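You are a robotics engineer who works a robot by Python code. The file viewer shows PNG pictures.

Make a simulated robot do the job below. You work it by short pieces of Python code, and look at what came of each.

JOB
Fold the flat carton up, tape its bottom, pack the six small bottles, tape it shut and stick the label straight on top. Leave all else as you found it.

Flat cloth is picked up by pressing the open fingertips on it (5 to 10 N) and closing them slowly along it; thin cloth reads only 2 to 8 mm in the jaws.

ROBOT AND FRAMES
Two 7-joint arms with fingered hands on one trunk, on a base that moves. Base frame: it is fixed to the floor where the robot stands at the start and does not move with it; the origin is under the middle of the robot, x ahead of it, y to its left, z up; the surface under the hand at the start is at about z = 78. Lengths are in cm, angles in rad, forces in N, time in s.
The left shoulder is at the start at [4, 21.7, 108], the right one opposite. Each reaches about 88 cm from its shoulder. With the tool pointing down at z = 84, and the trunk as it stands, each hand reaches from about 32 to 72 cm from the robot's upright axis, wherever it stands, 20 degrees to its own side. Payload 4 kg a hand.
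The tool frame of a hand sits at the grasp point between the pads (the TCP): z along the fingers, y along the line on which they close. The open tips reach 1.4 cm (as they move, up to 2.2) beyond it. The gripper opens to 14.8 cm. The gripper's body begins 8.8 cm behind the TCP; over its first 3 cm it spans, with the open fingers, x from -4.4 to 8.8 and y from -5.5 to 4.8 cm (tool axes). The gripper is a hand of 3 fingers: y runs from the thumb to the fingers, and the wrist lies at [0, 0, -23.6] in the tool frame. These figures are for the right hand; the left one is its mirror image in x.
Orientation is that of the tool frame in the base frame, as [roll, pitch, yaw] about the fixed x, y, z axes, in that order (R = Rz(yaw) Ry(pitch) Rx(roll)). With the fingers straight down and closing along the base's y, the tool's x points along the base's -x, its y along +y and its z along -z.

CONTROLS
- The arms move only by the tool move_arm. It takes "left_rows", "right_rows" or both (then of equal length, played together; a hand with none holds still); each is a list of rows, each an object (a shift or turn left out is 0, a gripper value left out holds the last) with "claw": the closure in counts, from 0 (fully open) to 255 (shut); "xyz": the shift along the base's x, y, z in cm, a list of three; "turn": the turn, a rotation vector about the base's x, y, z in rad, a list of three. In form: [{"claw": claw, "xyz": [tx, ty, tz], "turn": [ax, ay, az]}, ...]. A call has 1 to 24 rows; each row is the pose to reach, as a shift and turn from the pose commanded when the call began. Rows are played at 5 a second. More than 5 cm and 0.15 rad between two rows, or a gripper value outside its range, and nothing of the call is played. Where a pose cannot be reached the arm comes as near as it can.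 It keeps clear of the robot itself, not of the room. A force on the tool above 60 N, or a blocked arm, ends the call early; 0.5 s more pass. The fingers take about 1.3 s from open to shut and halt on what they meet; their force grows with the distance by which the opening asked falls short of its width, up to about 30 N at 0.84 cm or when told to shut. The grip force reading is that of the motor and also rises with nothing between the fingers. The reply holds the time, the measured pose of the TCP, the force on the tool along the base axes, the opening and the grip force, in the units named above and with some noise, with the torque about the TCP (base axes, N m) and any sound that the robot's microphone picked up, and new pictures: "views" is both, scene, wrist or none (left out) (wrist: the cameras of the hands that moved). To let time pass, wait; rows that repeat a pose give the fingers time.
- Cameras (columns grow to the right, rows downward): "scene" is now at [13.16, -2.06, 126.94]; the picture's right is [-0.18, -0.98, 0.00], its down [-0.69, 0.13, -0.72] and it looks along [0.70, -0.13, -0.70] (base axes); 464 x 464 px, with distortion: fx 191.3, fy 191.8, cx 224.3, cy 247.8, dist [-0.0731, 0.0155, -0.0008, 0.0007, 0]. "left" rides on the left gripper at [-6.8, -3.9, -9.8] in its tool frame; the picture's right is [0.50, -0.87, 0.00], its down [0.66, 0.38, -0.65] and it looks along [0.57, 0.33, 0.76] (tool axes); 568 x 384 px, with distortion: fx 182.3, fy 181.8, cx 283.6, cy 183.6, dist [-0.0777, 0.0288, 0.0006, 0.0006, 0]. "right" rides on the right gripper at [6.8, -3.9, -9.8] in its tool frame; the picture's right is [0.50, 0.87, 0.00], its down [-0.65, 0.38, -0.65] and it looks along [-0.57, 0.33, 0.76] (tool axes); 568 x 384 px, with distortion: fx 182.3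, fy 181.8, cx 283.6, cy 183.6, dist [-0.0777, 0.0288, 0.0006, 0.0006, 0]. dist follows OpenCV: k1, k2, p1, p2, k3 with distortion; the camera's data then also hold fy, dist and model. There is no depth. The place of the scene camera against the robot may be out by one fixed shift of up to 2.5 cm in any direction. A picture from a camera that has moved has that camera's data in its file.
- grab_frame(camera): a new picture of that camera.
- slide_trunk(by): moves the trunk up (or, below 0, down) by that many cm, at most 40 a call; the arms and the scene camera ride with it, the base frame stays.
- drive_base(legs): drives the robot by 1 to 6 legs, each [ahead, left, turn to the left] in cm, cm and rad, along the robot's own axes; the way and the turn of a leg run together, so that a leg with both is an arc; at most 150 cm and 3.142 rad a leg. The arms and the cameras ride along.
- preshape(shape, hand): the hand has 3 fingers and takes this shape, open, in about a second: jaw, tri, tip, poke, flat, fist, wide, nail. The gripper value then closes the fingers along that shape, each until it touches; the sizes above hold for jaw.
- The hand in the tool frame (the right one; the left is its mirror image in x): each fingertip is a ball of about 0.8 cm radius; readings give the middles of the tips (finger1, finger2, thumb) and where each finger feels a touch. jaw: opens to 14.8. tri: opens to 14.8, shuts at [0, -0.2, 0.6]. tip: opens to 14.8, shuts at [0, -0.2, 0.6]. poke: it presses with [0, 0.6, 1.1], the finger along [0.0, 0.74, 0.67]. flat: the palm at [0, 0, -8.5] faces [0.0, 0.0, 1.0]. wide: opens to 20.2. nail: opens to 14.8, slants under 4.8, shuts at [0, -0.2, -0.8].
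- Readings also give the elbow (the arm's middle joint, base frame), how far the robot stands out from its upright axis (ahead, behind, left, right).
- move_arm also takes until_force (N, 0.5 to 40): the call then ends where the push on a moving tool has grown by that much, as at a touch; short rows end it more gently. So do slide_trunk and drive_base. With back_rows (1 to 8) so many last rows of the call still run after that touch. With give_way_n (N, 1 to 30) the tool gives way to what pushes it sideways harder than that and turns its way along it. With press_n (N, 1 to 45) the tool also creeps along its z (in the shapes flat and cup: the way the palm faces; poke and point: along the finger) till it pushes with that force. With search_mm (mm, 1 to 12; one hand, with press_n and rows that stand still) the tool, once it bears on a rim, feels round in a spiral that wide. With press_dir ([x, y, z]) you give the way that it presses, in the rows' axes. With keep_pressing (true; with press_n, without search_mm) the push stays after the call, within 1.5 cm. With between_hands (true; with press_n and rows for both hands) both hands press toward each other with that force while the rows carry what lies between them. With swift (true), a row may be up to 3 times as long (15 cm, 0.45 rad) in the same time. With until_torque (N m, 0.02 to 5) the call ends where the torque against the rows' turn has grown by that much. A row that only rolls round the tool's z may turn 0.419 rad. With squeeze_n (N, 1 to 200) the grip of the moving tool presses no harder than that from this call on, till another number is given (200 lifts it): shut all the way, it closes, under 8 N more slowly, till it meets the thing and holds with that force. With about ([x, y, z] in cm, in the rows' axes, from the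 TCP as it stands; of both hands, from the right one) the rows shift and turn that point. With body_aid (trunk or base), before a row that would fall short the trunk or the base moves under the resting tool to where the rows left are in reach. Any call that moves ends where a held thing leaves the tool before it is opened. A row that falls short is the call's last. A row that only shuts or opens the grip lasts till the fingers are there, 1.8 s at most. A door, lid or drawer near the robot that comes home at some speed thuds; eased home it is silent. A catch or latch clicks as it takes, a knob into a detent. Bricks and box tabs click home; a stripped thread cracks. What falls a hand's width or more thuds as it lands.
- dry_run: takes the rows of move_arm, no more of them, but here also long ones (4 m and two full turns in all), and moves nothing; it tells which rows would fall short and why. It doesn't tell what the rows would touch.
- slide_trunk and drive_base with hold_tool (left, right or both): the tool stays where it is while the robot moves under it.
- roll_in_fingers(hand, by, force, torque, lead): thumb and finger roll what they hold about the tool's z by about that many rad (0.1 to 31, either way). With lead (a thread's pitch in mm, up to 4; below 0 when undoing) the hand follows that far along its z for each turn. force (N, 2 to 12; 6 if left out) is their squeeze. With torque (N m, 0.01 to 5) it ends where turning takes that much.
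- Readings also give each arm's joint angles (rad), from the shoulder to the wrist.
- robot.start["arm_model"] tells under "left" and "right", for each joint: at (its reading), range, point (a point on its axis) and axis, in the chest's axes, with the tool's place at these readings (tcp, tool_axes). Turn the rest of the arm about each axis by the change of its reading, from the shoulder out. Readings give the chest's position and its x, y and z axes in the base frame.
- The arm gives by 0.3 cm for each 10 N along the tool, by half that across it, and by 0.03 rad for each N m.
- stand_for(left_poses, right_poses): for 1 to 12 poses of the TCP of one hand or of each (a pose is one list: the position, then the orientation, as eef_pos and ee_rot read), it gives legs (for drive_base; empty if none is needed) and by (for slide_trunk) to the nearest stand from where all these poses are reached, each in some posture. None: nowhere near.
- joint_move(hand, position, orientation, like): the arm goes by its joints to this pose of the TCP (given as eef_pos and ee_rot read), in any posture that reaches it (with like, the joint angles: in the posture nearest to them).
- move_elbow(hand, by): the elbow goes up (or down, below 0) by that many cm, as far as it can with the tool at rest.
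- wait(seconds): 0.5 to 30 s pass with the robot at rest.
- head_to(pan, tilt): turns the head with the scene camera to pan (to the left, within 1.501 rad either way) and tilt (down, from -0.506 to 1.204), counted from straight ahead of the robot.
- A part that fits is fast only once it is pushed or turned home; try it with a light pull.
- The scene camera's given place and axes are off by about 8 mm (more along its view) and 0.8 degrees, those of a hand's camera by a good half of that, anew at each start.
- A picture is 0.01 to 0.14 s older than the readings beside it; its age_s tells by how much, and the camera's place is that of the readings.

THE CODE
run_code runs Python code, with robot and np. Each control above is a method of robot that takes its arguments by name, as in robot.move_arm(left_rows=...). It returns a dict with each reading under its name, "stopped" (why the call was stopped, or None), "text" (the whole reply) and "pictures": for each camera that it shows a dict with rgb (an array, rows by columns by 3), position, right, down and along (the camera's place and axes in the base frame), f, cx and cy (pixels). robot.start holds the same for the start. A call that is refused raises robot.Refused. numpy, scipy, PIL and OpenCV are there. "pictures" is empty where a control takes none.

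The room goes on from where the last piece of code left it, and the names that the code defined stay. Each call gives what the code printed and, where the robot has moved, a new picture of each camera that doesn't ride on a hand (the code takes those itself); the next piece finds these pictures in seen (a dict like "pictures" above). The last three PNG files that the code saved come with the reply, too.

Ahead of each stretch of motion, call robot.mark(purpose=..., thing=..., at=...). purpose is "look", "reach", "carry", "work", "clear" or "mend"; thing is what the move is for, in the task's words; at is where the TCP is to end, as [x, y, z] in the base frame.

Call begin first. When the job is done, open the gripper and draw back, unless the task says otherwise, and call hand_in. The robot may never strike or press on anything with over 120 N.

Request:
begin()

```text
The code runs in /workdir/runs/start0.
clock: 0.0
left_eef_pos: [49.37, 10.32, 90.17]
left_ee_rot: [-3.141, -0.001, 3.14]
left_ft_force: [0.2, -0.1, -0.3]
left_ft_torque: [0.01, -0.06, -0.02]
left_finger_gap: 14.8
left_gripper_force: 0.1
left_shape: jaw
left_fingertips: [[-7.11, 4.07, 0.55], [7.09, 4.05, 0.58], [-0.01, -8.17, 0.61]]
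left_joint angles: [1.728, 0.48, -1.606, 1.735, -2.056, 1.93, -0.942]
left_elbow: [37.43, 35.72, 113.2]
right_eef_pos: [39.74, -21.55, 92.43]
right_ee_rot: [-3.141, -0.003, -3.14]
right_ft_force: [-0.2, 0.5, -0.4]
right_ft_torque: [-0.02, -0.02, -0.02]
right_finger_gap: 14.79
right_gripper_force: 0.2
right_shape: jaw
right_fingertips: [[7.08, 4.1, 0.59], [-7.11, 4.13, 0.59], [-0.06, -8.17, 0.65]]
right_joint angles: [1.581, 0.845, -1.281, 2.169, -2.224, 2.278, 2.089]
right_elbow: [30.47, -47.13, 109.35]
trunk travel left (down, up): [-25.0, 25.6]
robot x, y, heading: [0.41, -0.28, 0.002]
stands out: [58.9, 27.6, 42.0, 54.3]
chest position: [0.64, -0.0, 107.89]
chest axes: [[1.0, 0.0, -0.0046], [0.0, 1.0, 0.0006], [0.0046, -0.0006, 1.0]]
head pan, tilt: [-0.185, 0.77]
at 0 s; pictures: scene
```

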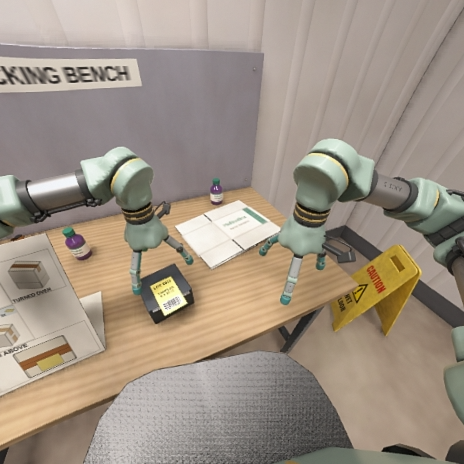

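```python
from PIL import Image
import cv2, json
print(robot.start.keys())
print(robot.start['arm_model'])
def save(p,name,scale=2):
    im=Image.fromarray(np.asarray(p['rgb']).astype(np.uint8))
    im=im.resize((im.width*scale,im.height*scale),Image.LANCZOS)
    im.save(name)
P={}
for c in ['scene','left','right']:
    r=robot.grab_frame(camera=c)
    print(r.keys())
    p=r['pictures'][c]
    P[c]=p
    print({k:v for k,v in p.items() if k!='rgb'})
    save(p,c+'.png',3 if c=='scene' else 2)
```

```text
dict_keys(['stopped', 'text', 'clock', 'left_eef_pos', 'left_ee_rot', 'left_ft_force', 'left_ft_torque', 'left_finger_gap', 'left_gripper_force', 'left_shape', 'left_fingertips', 'left_joint angles', 'left_elbow', 'right_eef_pos', 'right_ee_rot', 'right_ft_force', 'right_ft_torque', 'right_finger_gap', 'right_gripper_force', 'right_shape', 'right_fingertips', 'right_joint angles', 'right_elbow', 'trunk travel left (down, up)', 'robot x, y, heading', 'stands out', 'chest position', 'chest axes', 'head pan, tilt', 'pictures', 'arm_model'])
{'left': {'at': [1.72753, 0.47944, -1.60623, 1.73398, -2.05582, 1.92946, -0.94195], 'range': [[-1.15192, 2.96706], [-0.40143, 2.56563], [-2.56563, 2.56563], [0.03491, 2.51327], [-2.86234, 2.86234], [-2.86234, 2.86234], [-3.00197, 3.00197]], 'point': [[3.51, 14.71, 0.09], [3.51, 21.72, 0.09], [13.1, 26.78, 1.64], [36.88, 35.91, 5.4], [42.47, 28.4, 5.98], [48.37, 10.45, 6.29], [48.41, 10.45, 0.79]], 'axis': [[0.0, -1.0, 0.0006], [-0.1606, 0.0006, 0.987], [-0.8758, -0.4613, -0.1422], [0.1444, 0.0308, -0.989], [-0.3122, 0.9499, -0.016], [0.5048, 0.701, 0.5038], [-0.0078, 0.0005, 1.0]], 'slides': [False, False, False, False, False, False, False], 'tcp': [48.55, 10.44, -17.28], 'tool_axes': [[-1.0, -0.0008, -0.0078], [-0.0008, 1.0, -0.0005],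 [0.0078, -0.0005, -1.0]]}, 'right': {'at': [1.58092, 0.84544, -1.2816, 2.16962, -2.22425, 2.27783, 2.08986], 'range': [[-1.15192, 2.96706], [-0.40143, 2.56563], [-2.56563, 2.56563], [0.03491, 2.51327], [-2.86234, 2.86234], [-2.86234, 2.86234], [-3.00197, 3.00197]], 'point': [[3.5, -14.57, 0.11], [3.5, -21.59, 0.11], [10.77, -29.79, 0.22], [29.88, -47.01, 1.37], [34.64, -39.37, 4.01], [38.7, -21.48, 8.51], [38.75, -21.48, 3.01]], 'axis': [[0.0, -1.0, 0.0006], [0.0147, -0.0006, -0.9999], [0.6634, -0.7482, 0.0102], [-0.2274, -0.1886, 0.9554], [0.2149, 0.9472, 0.2381], [-0.4258, 0.7514, -0.504], [0.008, -0.0006, -1.0]], 'slides': [False, False, False, False, False, False, False], 'tcp': [38.89, -21.49, -15.05], 'tool_axes': [[-1.0, -0.0003, -0.008], [-0.0003, 1.0, -0.0006], [0.008, -0.0006, -1.0]]}}
dict_keys(['stopped', 'text', 'taken', 'pictures'])
{'position': array([ 13.16,  -2.06, 126.94]), 'right': array([-1.848e-01, -9.828e-01,  2.000e-04]), 'down': array([-0.6866,  0.1289, -0.7155]), 'along': array([ 0.7031, -0.1324, -0.6986]), 'f': 191.3, 'cx': 224.3, 'cy': 247.8, 'fy': 191.8, 'dist': array([-0.0731,  0.0155, -0.0008,  0.0007,  0.    ]), 'model': 'radial', 'age_s': 0.039}
dict_keys(['stopped', 'text', 'taken', 'pictures'])
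{'position': array([56.06,  6.49, 99.86]), 'right': array([-4.992e-01, -8.665e-01, -6.000e-04]), 'down': array([-0.6549,  0.3769,  0.6551]), 'along': array([-0.5674,  0.3273, -0.7555]), 'f': 182.3, 'cx': 283.6, 'cy': 183.6, 'fy': 181.8, 'dist': array([-0.0777,  0.0288,  0.0006,  0.0006,  0.    ]), 'model': 'radial', 'age_s': 0.03}
dict_keys(['stopped', 'text', 'taken', 'pictures'])
{'position': array([ 33.05, -25.46, 102.28]), 'right': array([-0.4995,  0.8663,  0.0027]), 'down': array([0.6562, 0.3763, 0.6541]), 'along': array([ 0.5657,  0.3285, -0.7564]), 'f': 182.3, 'cx': 283.6, 'cy': 183.6, 'fy': 181.8, 'dist': array([-0.0777,  0.0288,  0.0006,  0.0006,  0.    ]), 'model': 'radial', 'age_s': 0.018}
at 0 s; pictures: scene.png, left.png, right.png
```

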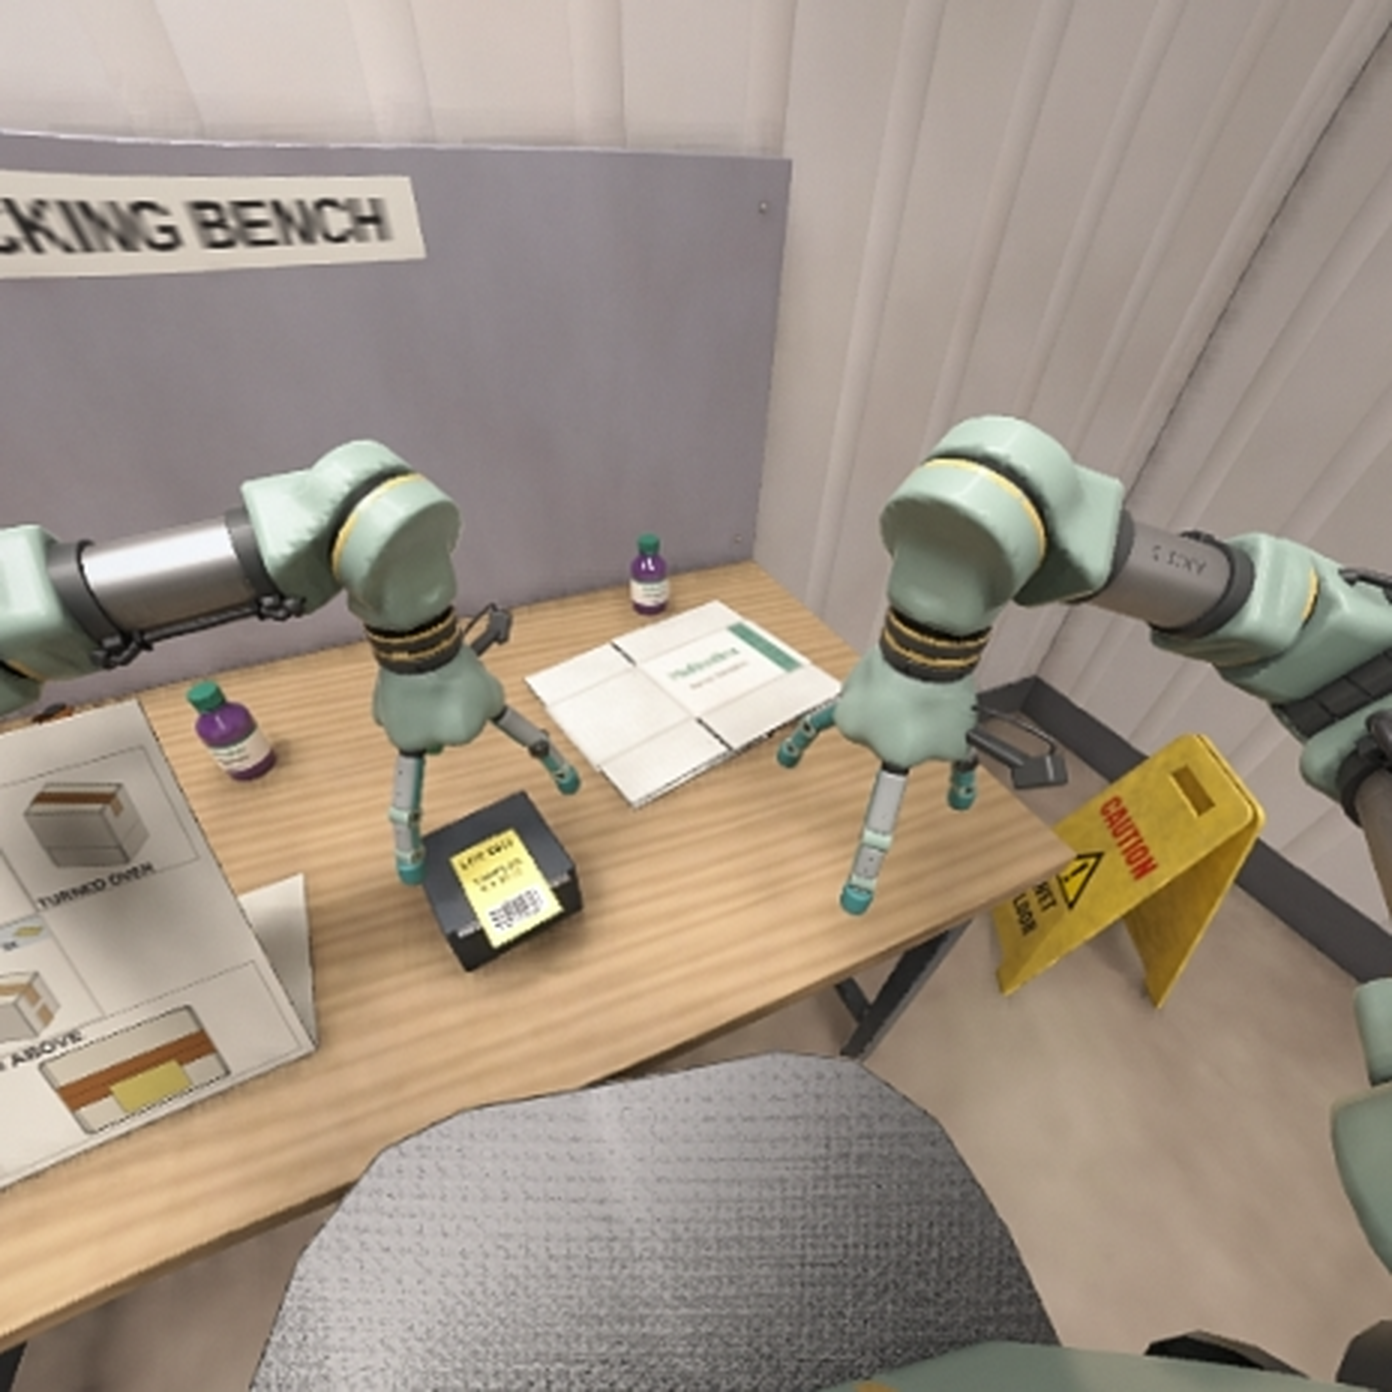

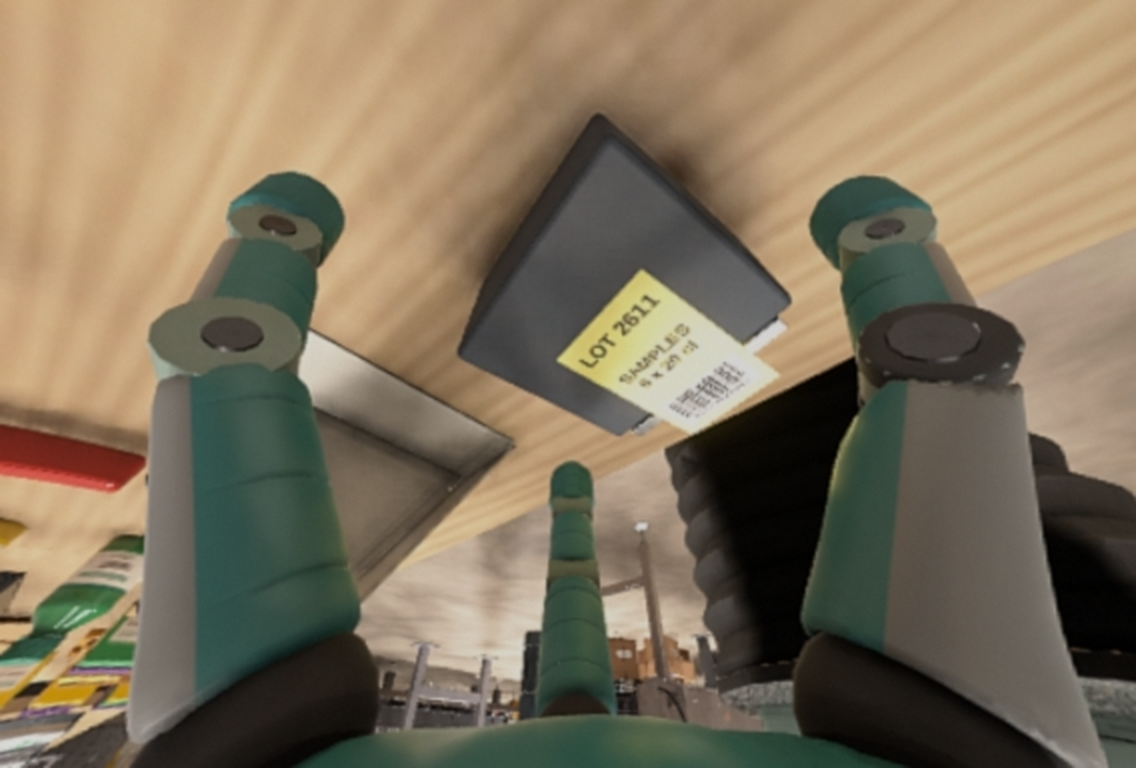

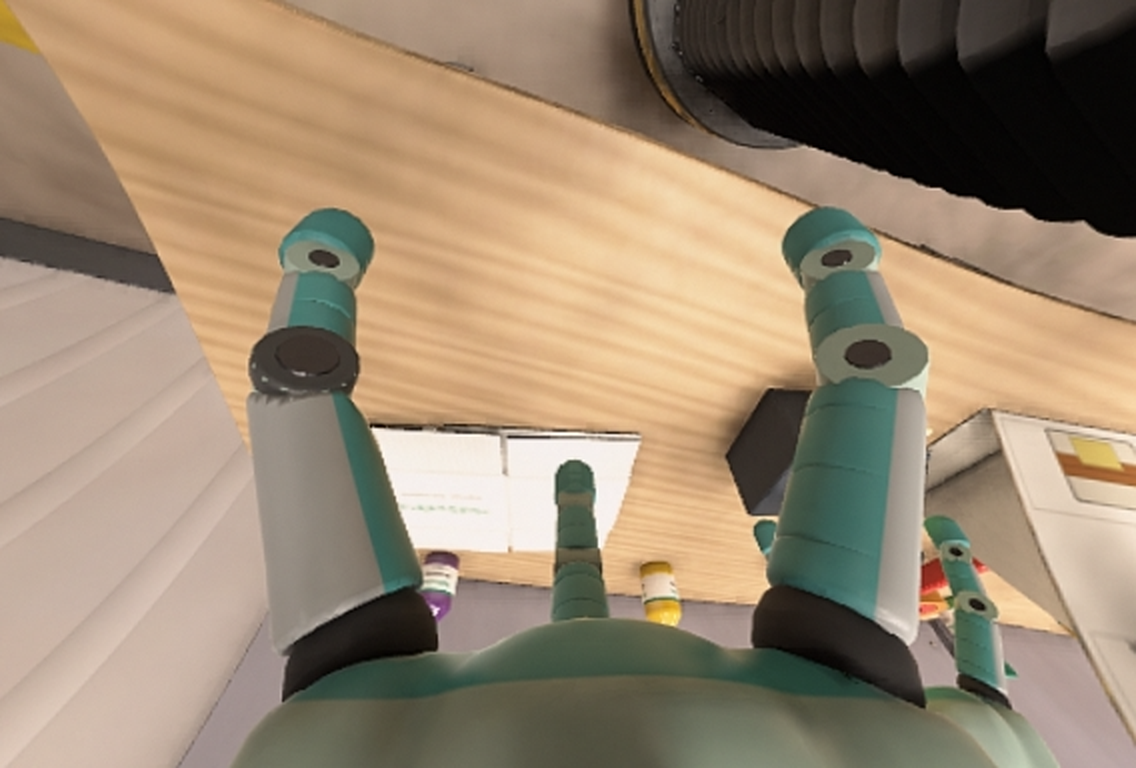

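```python
robot.mark(purpose="look", thing="instruction card, tape and bottles", at=[49.4,10.3,90.2])
r=robot.head_to(pan=0.65,tilt=0.70)
print(r['text'])
p=r['pictures']['scene']; P['s1']=p
print({k:v for k,v in p.items() if k!='rgb'})
save(p,'s1.png',3)
```

```text
clock: 1.6
left_eef_pos: [49.39, 10.29, 90.15]
left_ee_rot: [3.14, -0.001, 3.14]
left_ft_force: [0.7, 0.7, 0.8]
left_ft_torque: [0.05, 0.02, 0.05]
left_finger_gap: 14.8
left_gripper_force: 0.1
left_shape: jaw
left_fingertips: [[-7.11, 4.07, 0.55], [7.09, 4.05, 0.58], [-0.01, -8.17, 0.61]]
left_joint angles: [1.728, 0.478, -1.607, 1.731, -2.056, 1.93, -0.942]
left_elbow: [37.43, 35.72, 113.2]
right_eef_pos: [39.75, -21.6, 92.39]
right_ee_rot: [3.141, -0.003, -3.14]
right_ft_force: [-0.5, 0.1, 0.4]
right_ft_torque: [-0.02, -0.03, -0.02]
right_finger_gap: 14.79
right_gripper_force: 0.0
right_shape: jaw
right_fingertips: [[7.08, 4.1, 0.59], [-7.11, 4.13, 0.59], [-0.06, -8.17, 0.65]]
right_joint angles: [1.58, 0.846, -1.281, 2.168, -2.224, 2.278, 2.087]
right_elbow: [30.69, -47.23, 109.23]
trunk travel left (down, up): [-25.0, 25.6]
robot x, y, heading: [0.41, -0.28, 0.002]
stands out: [58.9, 27.6, 41.9, 54.3]
chest position: [0.64, 0.01, 107.89]
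chest axes: [[1.0, 0.0, -0.0046], [0.0, 1.0, 0.0006], [0.0046, -0.0006, 1.0]]
head pan, tilt: [0.648, 0.7]
{'position': array([ 11.53,   6.69, 127.71]), 'right': array([ 0.6034, -0.7975, -0.0032]), 'down': array([-0.5173, -0.3883, -0.7626]), 'along': array([ 0.6069,  0.4618, -0.6468]), 'f': 191.3, 'cx': 224.3, 'cy': 247.8, 'fy': 191.8, 'dist': array([-0.0731,  0.0155, -0.0008,  0.0007,  0.    ]), 'model': 'radial', 'age_s': 0.04}
at 2 s; pictures: scene, s1.png
```

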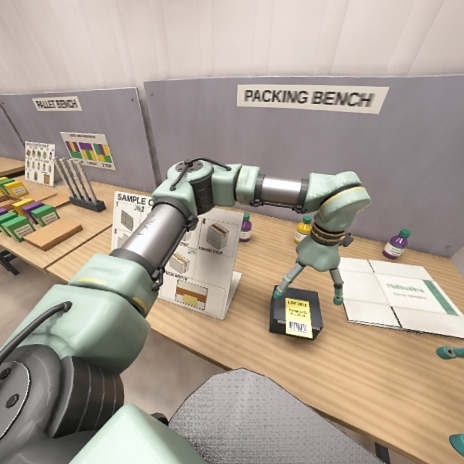

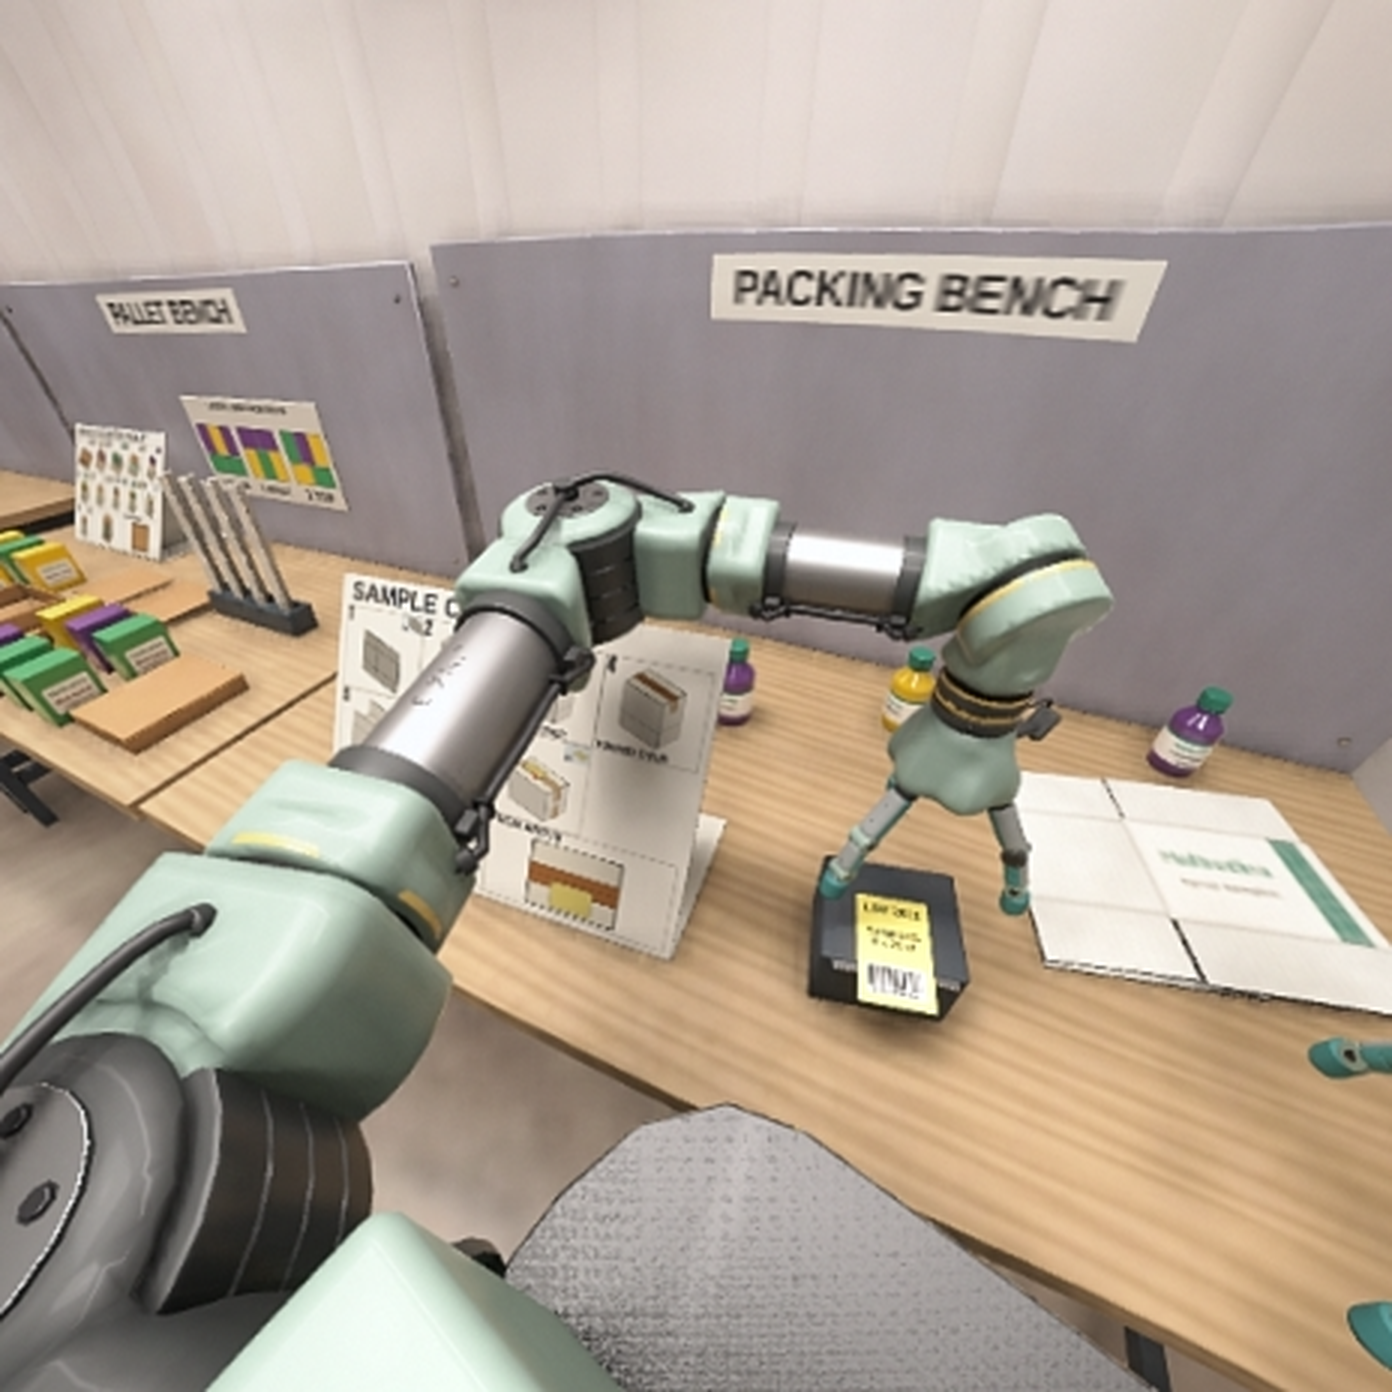

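```python
from scipy.spatial.transform import Rotation as Rot
def Kof(p): return np.array([[p['f'],0,p['cx']],[0,p['fy'],p['cy']],[0,0,1.]])
def ray(p,u,v):
    x=cv2.undistortPointsIter(np.array([[[u,v]]],float),Kof(p),np.array(p['dist'],float),None,None,(3,100,1e-9))[0,0]
    d=x[0]*np.array(p['right'])+x[1]*np.array(p['down'])+np.array(p['along'])
    return np.array(p['position'],float),d/np.linalg.norm(d)
def onz(p,u,v,z=78.,s=1):
    o,d=ray(p,(u+.5)/s-.5,(v+.5)/s-.5); return o+d*(z-o[2])/d[2]
def proj(p,X,s=1):
    X=np.atleast_2d(np.array(X,float))-np.array(p['position'])
    C=np.stack([X@p['right'],X@p['down'],X@p['along']],1)
    uv,_=cv2.projectPoints(C,np.zeros(3),np.zeros(3),Kof(p),np.array(p['dist'],float))
    return (uv[:,0]+.5)*s-.5
def tri(obs):
    A=np.zeros((3,3));b=np.zeros(3);R=[]
    for (p,u,v,s) in obs:
        o,d=ray(p,(u+.5)/s-.5,(v+.5)/s-.5);M=np.eye(3)-np.outer(d,d);A+=M;b+=M@o;R.append((o,M))
    X=np.linalg.solve(A,b)
    return X,[float(np.linalg.norm(M@(X-o))) for o,M in R]
np.set_printoptions(precision=2,suppress=True,linewidth=160)
S=P['scene'];S1=P['s1']
for n,(u,v) in dict(cartFL=(526,680),cartNL=(637,803),cartFR=(718,601),cartNR=(842,685),slitN=(730,750),slitNi=(697,718),slitF=(613,641),slitFi=(634,665),bot1=(650,608),bot2=(252,768),cardR=(318,1047),cardRb=(302,875),tableNR=(1075,855),tableFR=(755,562),edge1=(0,1335),edge2=(570,1085),lab=(468,968)).items():
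    print(n,onz(S,u,v,78,3))
for n,(u,v) in dict(cartNL=(1045,962),slitN=(1203,982),slitF=(1103,780),cartFR=(1270,800),bot1=(1172,765),boty=(903,728),bot2=(733,718),cardR=(670,958),tabNL=(140,805),tabFR=(1352,775),edge=(690,1100),edge2=(1380,1380)).items():
    print(n,onz(S1,u,v,78,3))
def topdown(p,x0,x1,y0,y1,z=78,res=10):
    xs=np.arange(x1,x0,-1/res);ys=np.arange(y1,y0,-1/res)
    X,Y=np.meshgrid(xs,ys,indexing='ij')
    pts=np.stack([X.ravel(),Y.ravel(),np.full(X.size,z)],1)
    Q=pts-np.array(p['position']); C=np.stack([Q@p['right'],Q@p['down'],Q@p['along']],1)
    x=C[:,0]/C[:,2];y=C[:,1]/C[:,2];r2=x*x+y*y;k1,k2,p1,p2,k3=p['dist']
    f=1+k1*r2+k2*r2*r2
    u=p['f']*(x*f+2*p1*x*y+p2*(r2+2*x*x))+p['cx'];v=p['fy']*(y*f+p1*(r2+2*y*y)+2*p2*x*y)+p['cy']
    u[C[:,2]<=0]=-10
    im=cv2.remap(np.asarray(p['rgb']).astype(np.uint8),u.reshape(X.shape).astype(np.float32),v.reshape(X.shape).astype(np.float32),cv2.INTER_CUBIC)
    im=np.ascontiguousarray(im)
    step=10 if (x1-x0)>40 else (5 if (x1-x0)>16 else 2)
    for gx in range(int(np.ceil(x0/step))*step,int(x1)+1,step):
        r_=int(round((x1-gx)*res)); cv2.line(im,(0,r_),(14,r_),(255,0,0),1); cv2.putText(im,str(gx),(16,r_+4),0,0.45,(255,0,0),1)
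        for gy in range(int(np.ceil(y0/step))*step,int(y1)+1,step):
            c_=int(round((y1-gy)*res)); cv2.drawMarker(im,(c_,r_),(255,0,0),cv2.MARKER_CROSS,7,1)
    for gy in range(int(np.ceil(y0/step))*step,int(y1)+1,step):
        c_=int(round((y1-gy)*res)); cv2.putText(im,str(gy),(c_-10,14),0,0.45,(255,0,0),1)
    return im
Image.fromarray(topdown(S,15,100,-60,70,78,9)).save('td0.png')
Image.fromarray(topdown(S1,15,100,-40,100,78,9)).save('td1.png')
```

```text
cartFL [78.74  6.49 78.  ]
cartNL [54.07 -5.61 78.  ]
cartFR [ 94.24 -24.71  78.  ]
cartNR [ 69.6 -36.2  78. ]
slitN [ 60.21 -17.82  78.  ]
slitNi [ 66.61 -15.14  78.  ]
slitF [85.88 -6.44 78.  ]
slitFi [79.33 -8.73 78.  ]
bot1 [ 94.13 -13.35  78.  ]
bot2 [67.82 39.87 78.  ]
cardR [33.03 23.83 78.  ]
cardRb [50.72 29.42 78.  ]
tableNR [ 38.29 -49.67  78.  ]
tableFR [106.47 -34.7   78.  ]
edge1 [18.65 39.48 78.  ]
edge2 [26.92  3.53 78.  ]
lab [37.96 11.84 78.  ]
cartNL [53.88 -5.2  78.  ]
slitN [ 60.48 -18.2   78.  ]
slitF [85.66 -6.3  78.  ]
cartFR [ 94.81 -24.94  78.  ]
bot1 [ 94.8  -13.84  78.  ]
boty [80.21 18.69 78.  ]
bot2 [67.79 38.97 78.  ]
cardR [33.3  23.83 78.  ]
tabNL [ 8.24 88.92 78.  ]
tabFR [107.79 -34.77  78.  ]
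edge [24.49 15.12 78.  ]
edge2 [ 36.6  -27.07  78.  ]
at 2 s; pictures: td0.png, td1.png
```

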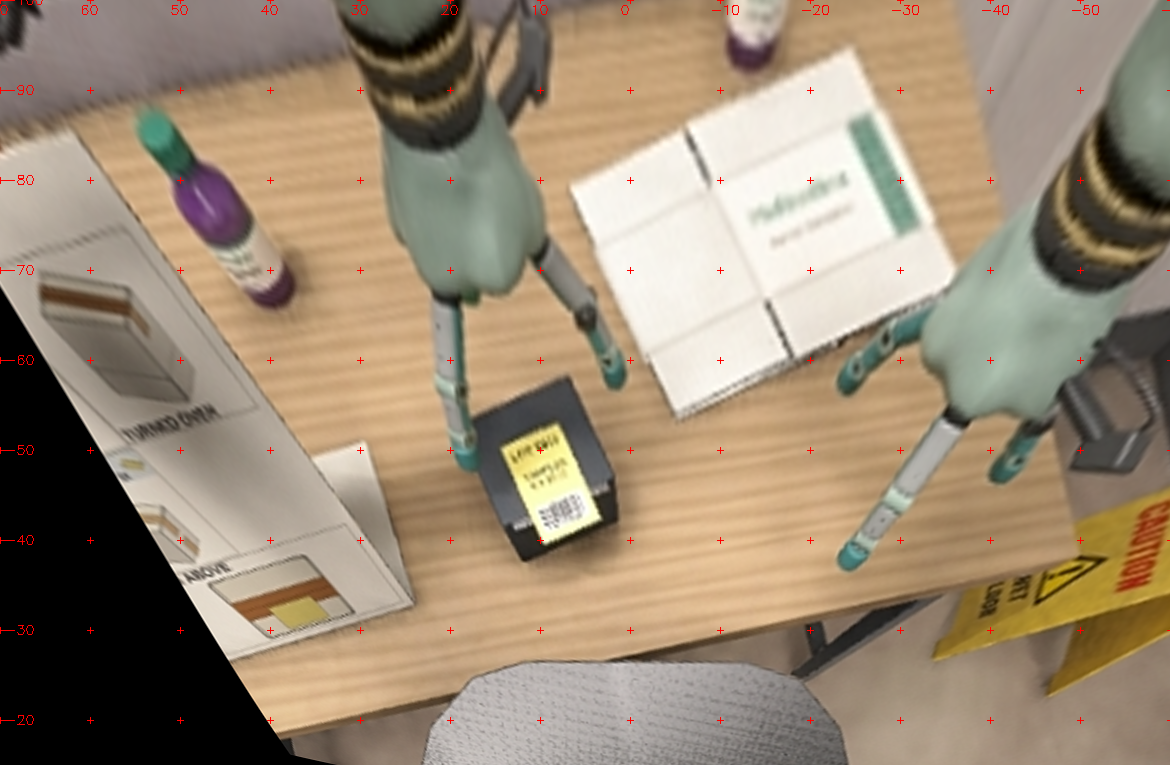

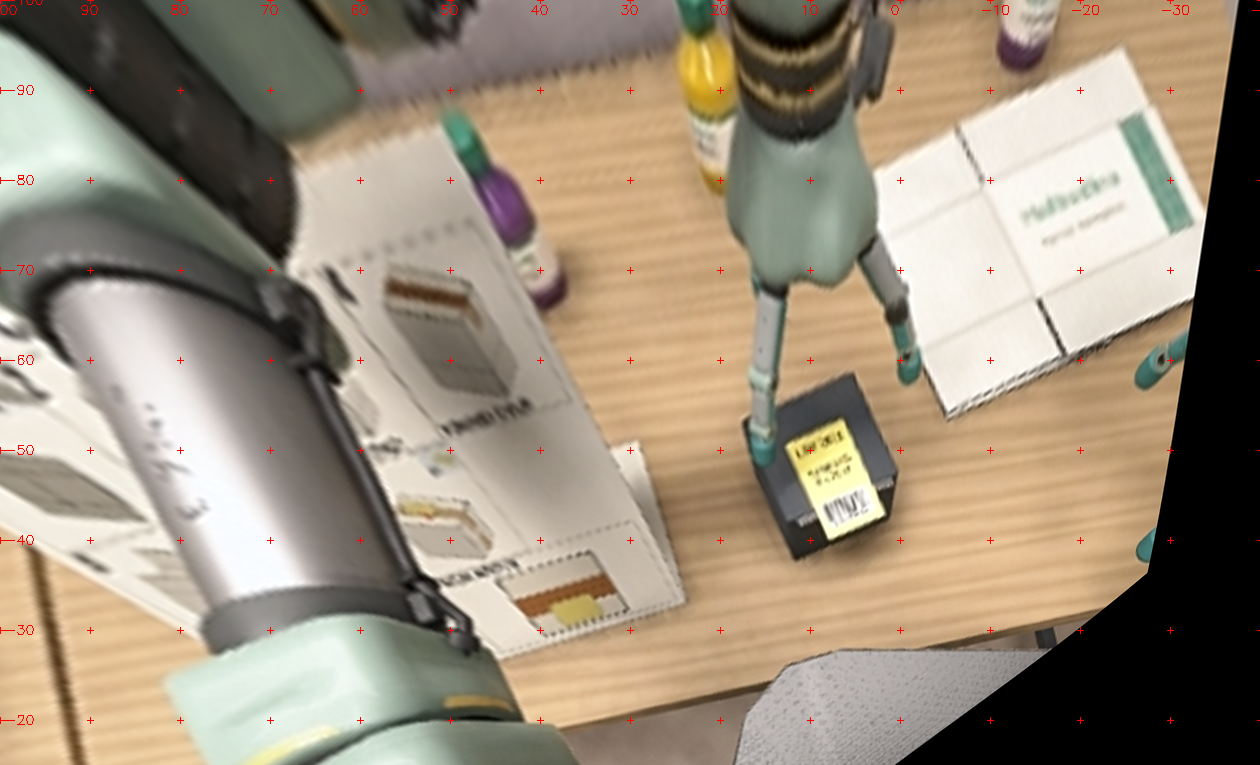

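```python
def grab(c,n=6):
    ims=[]
    for i in range(n):
        p=robot.grab_frame(camera=c)['pictures'][c]; ims.append(np.asarray(p['rgb']).astype(float))
    p=dict(p); p['rgb']=np.clip(np.mean(ims,0),0,255).astype(np.uint8); return p
def crop(p,u0,v0,u1,v1,s,name):
    im=Image.fromarray(np.asarray(p['rgb']).astype(np.uint8)).crop((u0,v0,u1,v1)); im=im.resize((im.width*s,im.height*s),Image.BICUBIC); im.save(name)
print(tri([(S,137,700,3),(S1,730,640,3)]))
print(tri([(S,203,692,3),(S1,738,645,3)]))
print(tri([(S,649,540,3),(S1,1217,694,3)]))
print(tri([(S,527,793,3),(S1,952,875,3),(P['left'],600,115,2)]))
S1=grab('scene',8)
crop(S1,100,180,260,330,7,'c1.png')
L=grab('left',6); crop(L,0,170,130,384,5,'c2.png')
R_=grab('right',6); crop(R_,420,180,568,384,5,'c3.png')
```

```text
(array([ 47.  ,  27.9 , 103.96]), [0.0203897836074963, 0.020389783607483617])
(array([66.49, 38.32, 90.66]), [0.005141001493839176, 0.005141001493849822])
(array([ 98.17, -14.09,  87.74]), [0.07047759783863572, 0.07047759783863285])
(array([54.06,  5.77, 82.54]), [0.3303102354376623, 0.443586406058886, 0.39564981293871565])
at 2 s; pictures: c1.png, c2.png, c3.png
```

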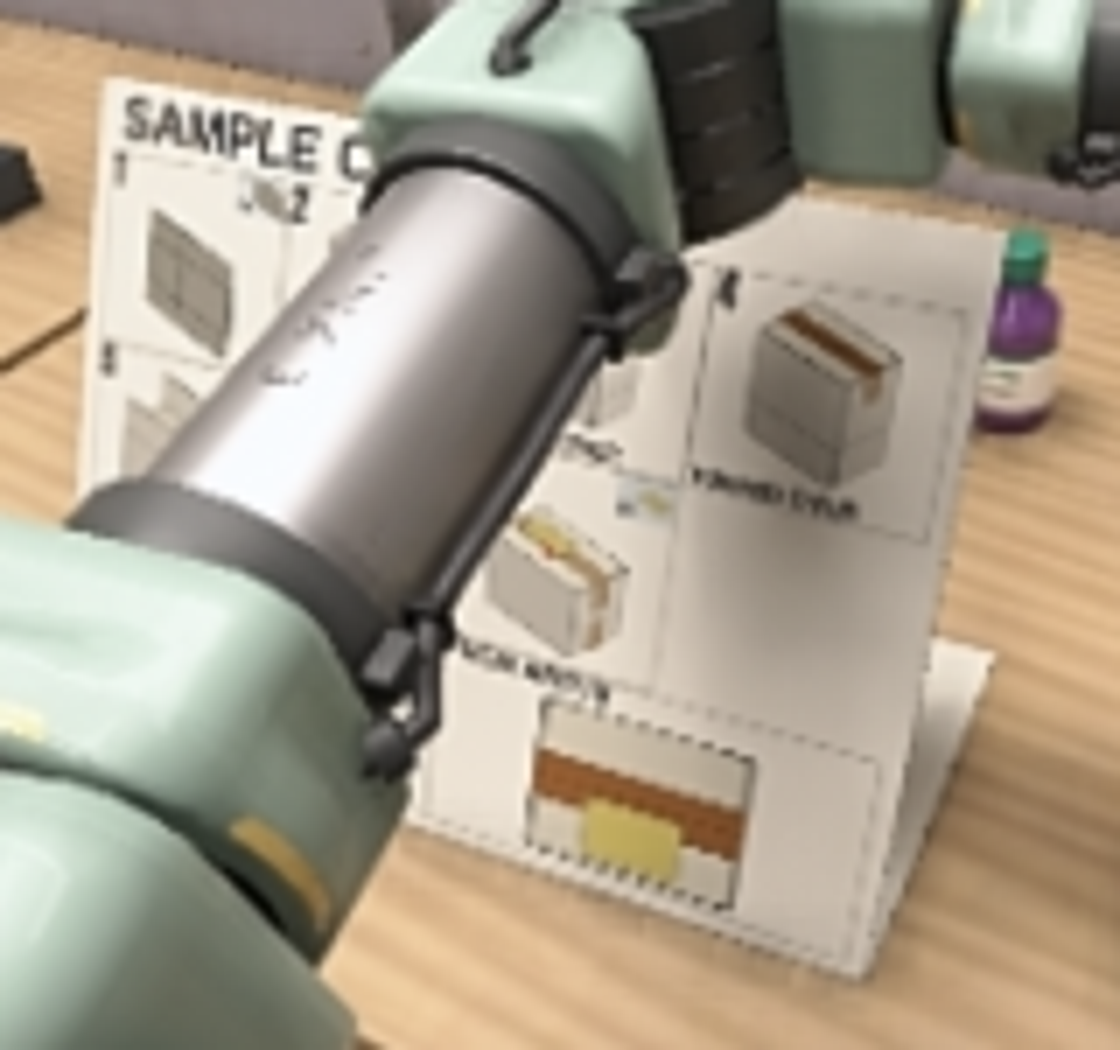

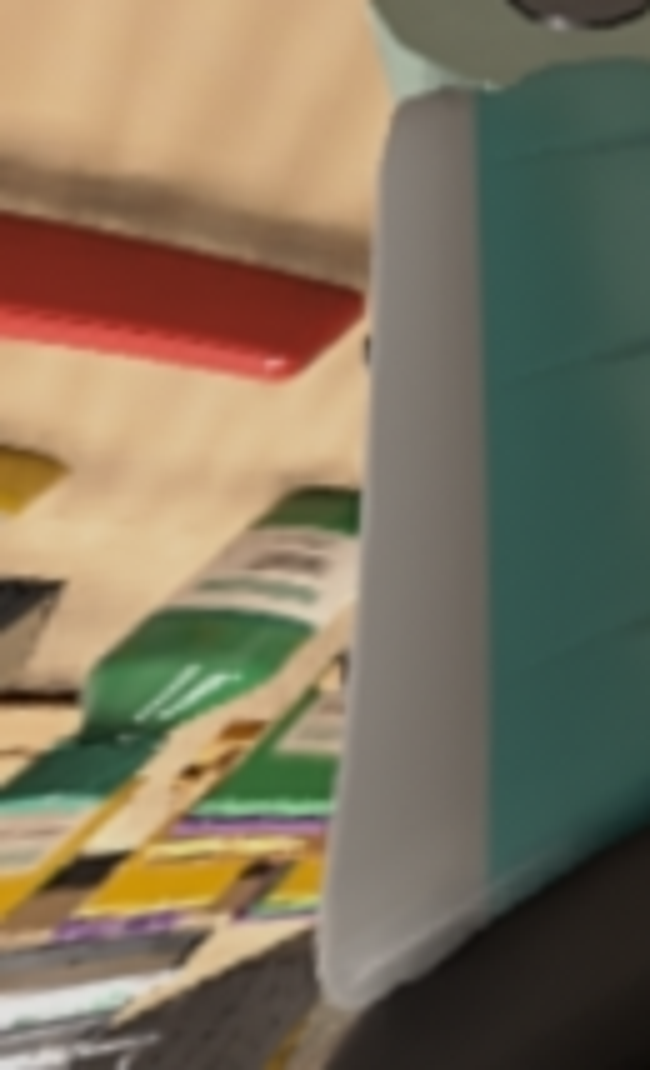

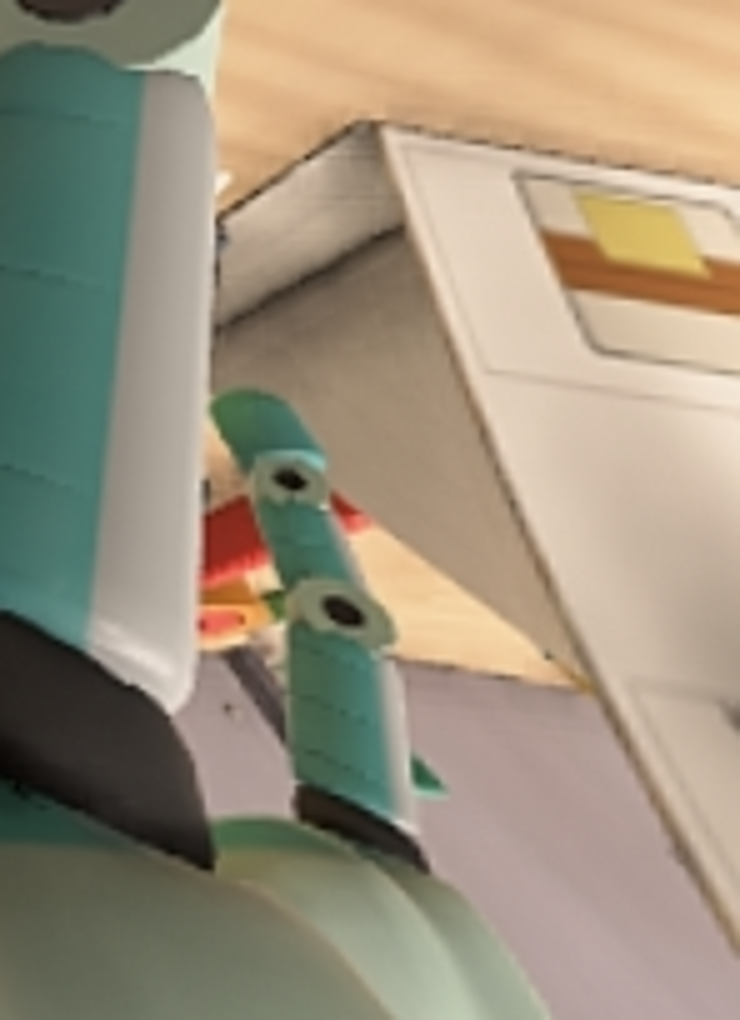

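```python
print(onz(S1,345,573,104,3))
robot.mark(purpose="look", thing="instruction card, tape and bottles", at=[49.4,10.3,114.2])
r=robot.slide_trunk(by=24)
print(r['text'])
S2=grab('scene',6); save(S2,'s2.png',3)
L2=grab('left',4); save(L2,'l2.png',2)
R2=grab('right',4); save(R2,'r2.png',2)
```

```text
[ 35.12  67.38 104.  ]
clock: 4.8
left_eef_pos: [49.38, 10.25, 114.05]
left_ee_rot: [3.14, -0.003, 3.142]
left_ft_force: [0.4, -0.7, -0.4]
left_ft_torque: [0.01, -0.02, 0.0]
left_finger_gap: 14.8
left_gripper_force: 0.2
left_shape: jaw
left_fingertips: [[-7.11, 4.07, 0.55], [7.09, 4.05, 0.58], [-0.01, -8.17, 0.61]]
left_joint angles: [1.73, 0.478, -1.607, 1.737, -2.053, 1.929, -0.939]
left_elbow: [37.61, 35.67, 136.94]
right_eef_pos: [39.8, -21.63, 116.39]
right_ee_rot: [-3.141, -0.003, -3.14]
right_ft_force: [-0.5, 0.2, 0.4]
right_ft_torque: [0.01, 0.0, 0.02]
right_finger_gap: 14.79
right_gripper_force: 0.1
right_shape: jaw
right_fingertips: [[7.08, 4.1, 0.59], [-7.11, 4.13, 0.59], [-0.06, -8.17, 0.65]]
right_joint angles: [1.583, 0.846, -1.281, 2.169, -2.222, 2.279, 2.089]
right_elbow: [30.43, -47.24, 133.01]
trunk travel left (down, up): [-49.0, 1.6]
robot x, y, heading: [0.41, -0.28, 0.002]
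stands out: [58.9, 27.6, 41.9, 54.3]
chest position: [0.54, -0.1, 131.72]
chest axes: [[1.0, 0.0, -0.0045], [0.0, 1.0, 0.0006], [0.0045, -0.0006, 1.0]]
head pan, tilt: [0.648, 0.7]
at 5 s; pictures: scene, s2.png, l2.png, r2.png
```

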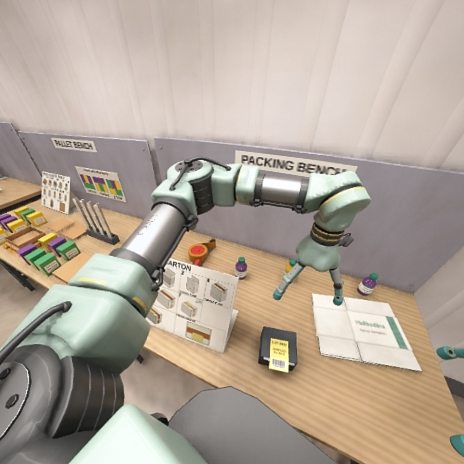

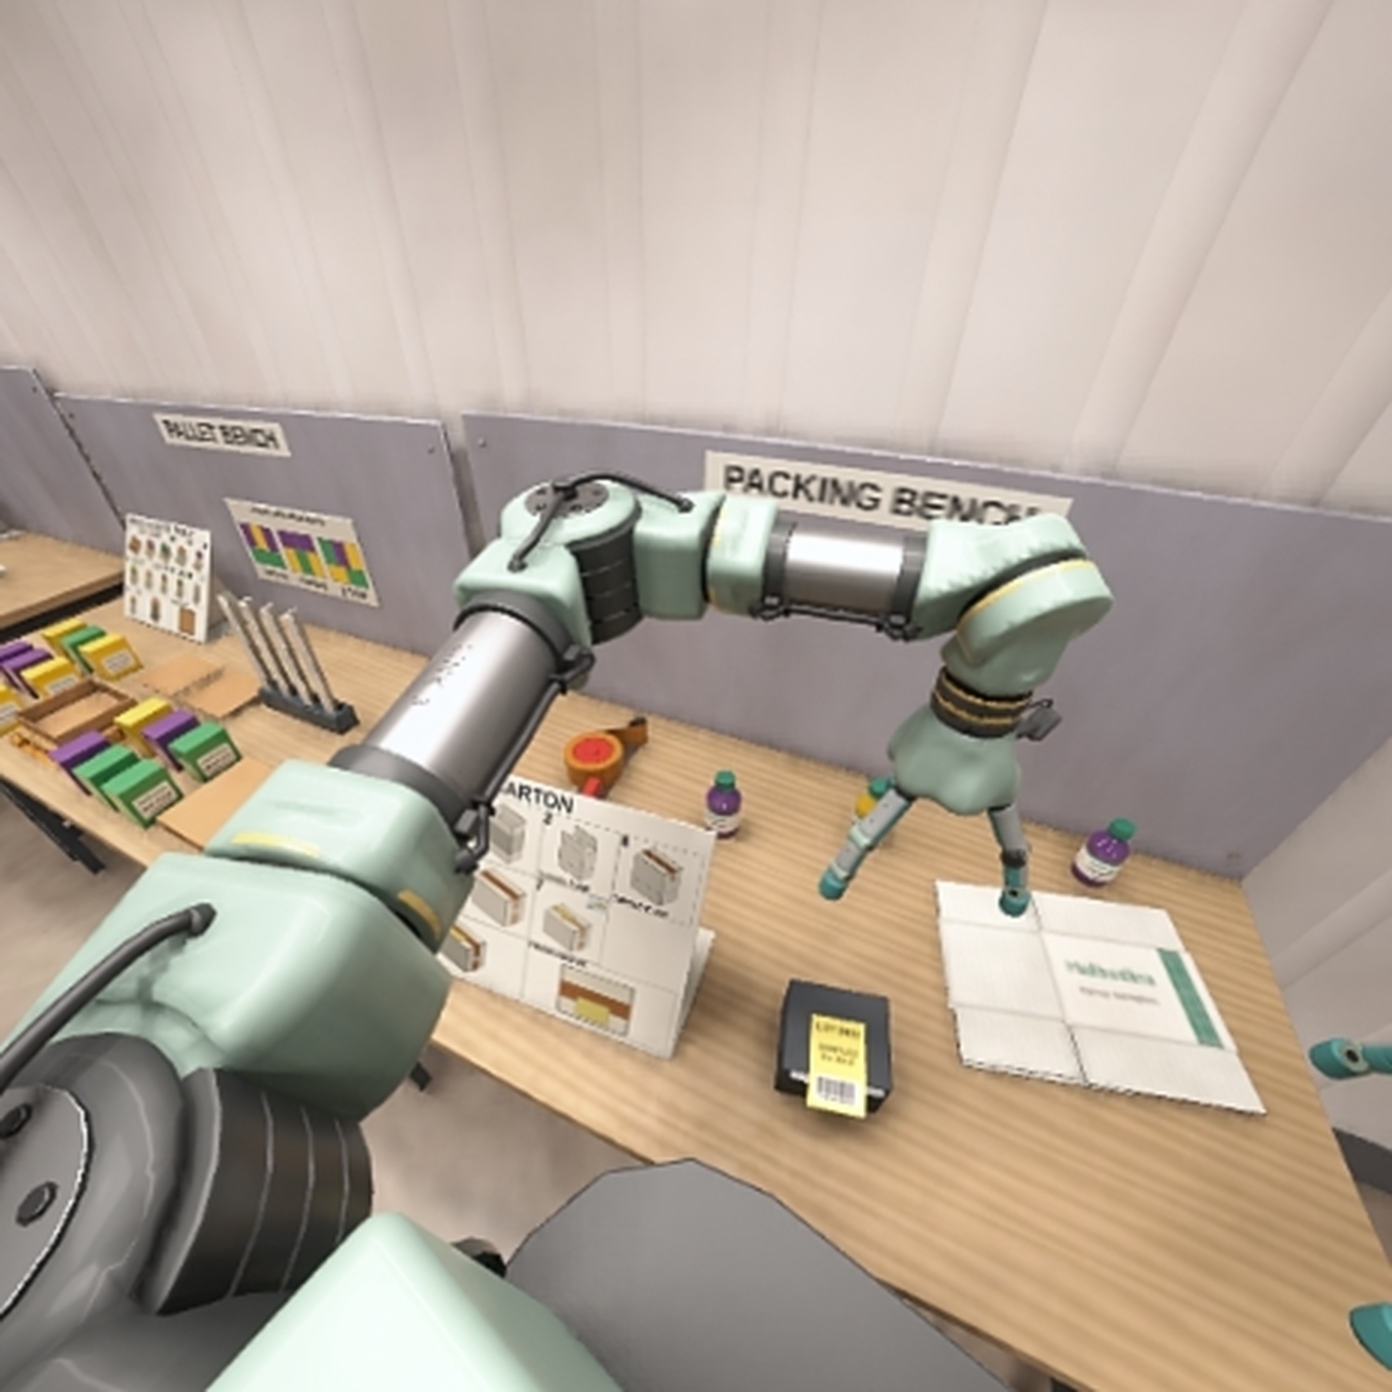

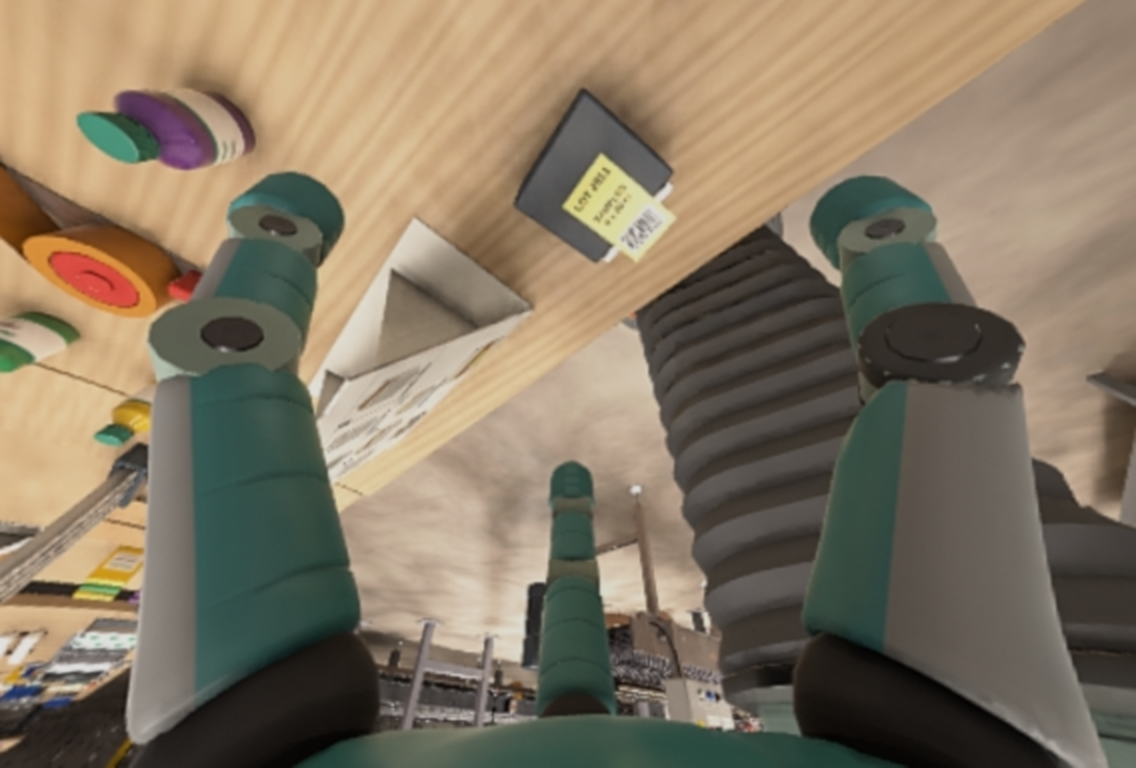

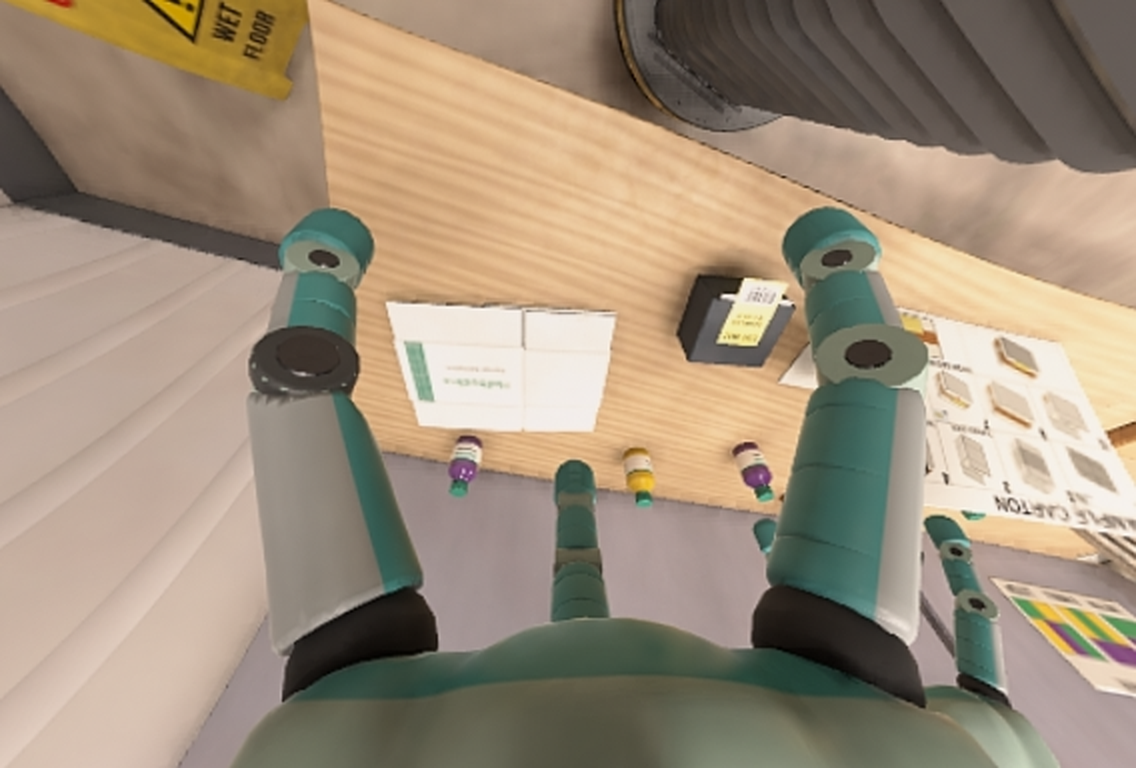

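```python
robot.mark(purpose="look", thing="instruction card, tape and bottles", at=[24,60,114])
r=robot.drive_base(legs=[[-16,42,0.215]])
print(r['stopped'],r['robot x, y, heading'],r['left_eef_pos'],r['right_eef_pos'])
r=robot.head_to(pan=0.0,tilt=0.95)
S3=grab('scene',6); save(S3,'s3.png',3)
L3=grab('left',4); save(L3,'l3.png',2)
R3=grab('right',6); save(R3,'r3.png',3)
```

```text
None [-20.1, 39.65, 0.213] [25.84, 60.32, 114.14] [23.27, 27.02, 116.33]
at 10 s; pictures: scene, s3.png, l3.png, r3.png
```

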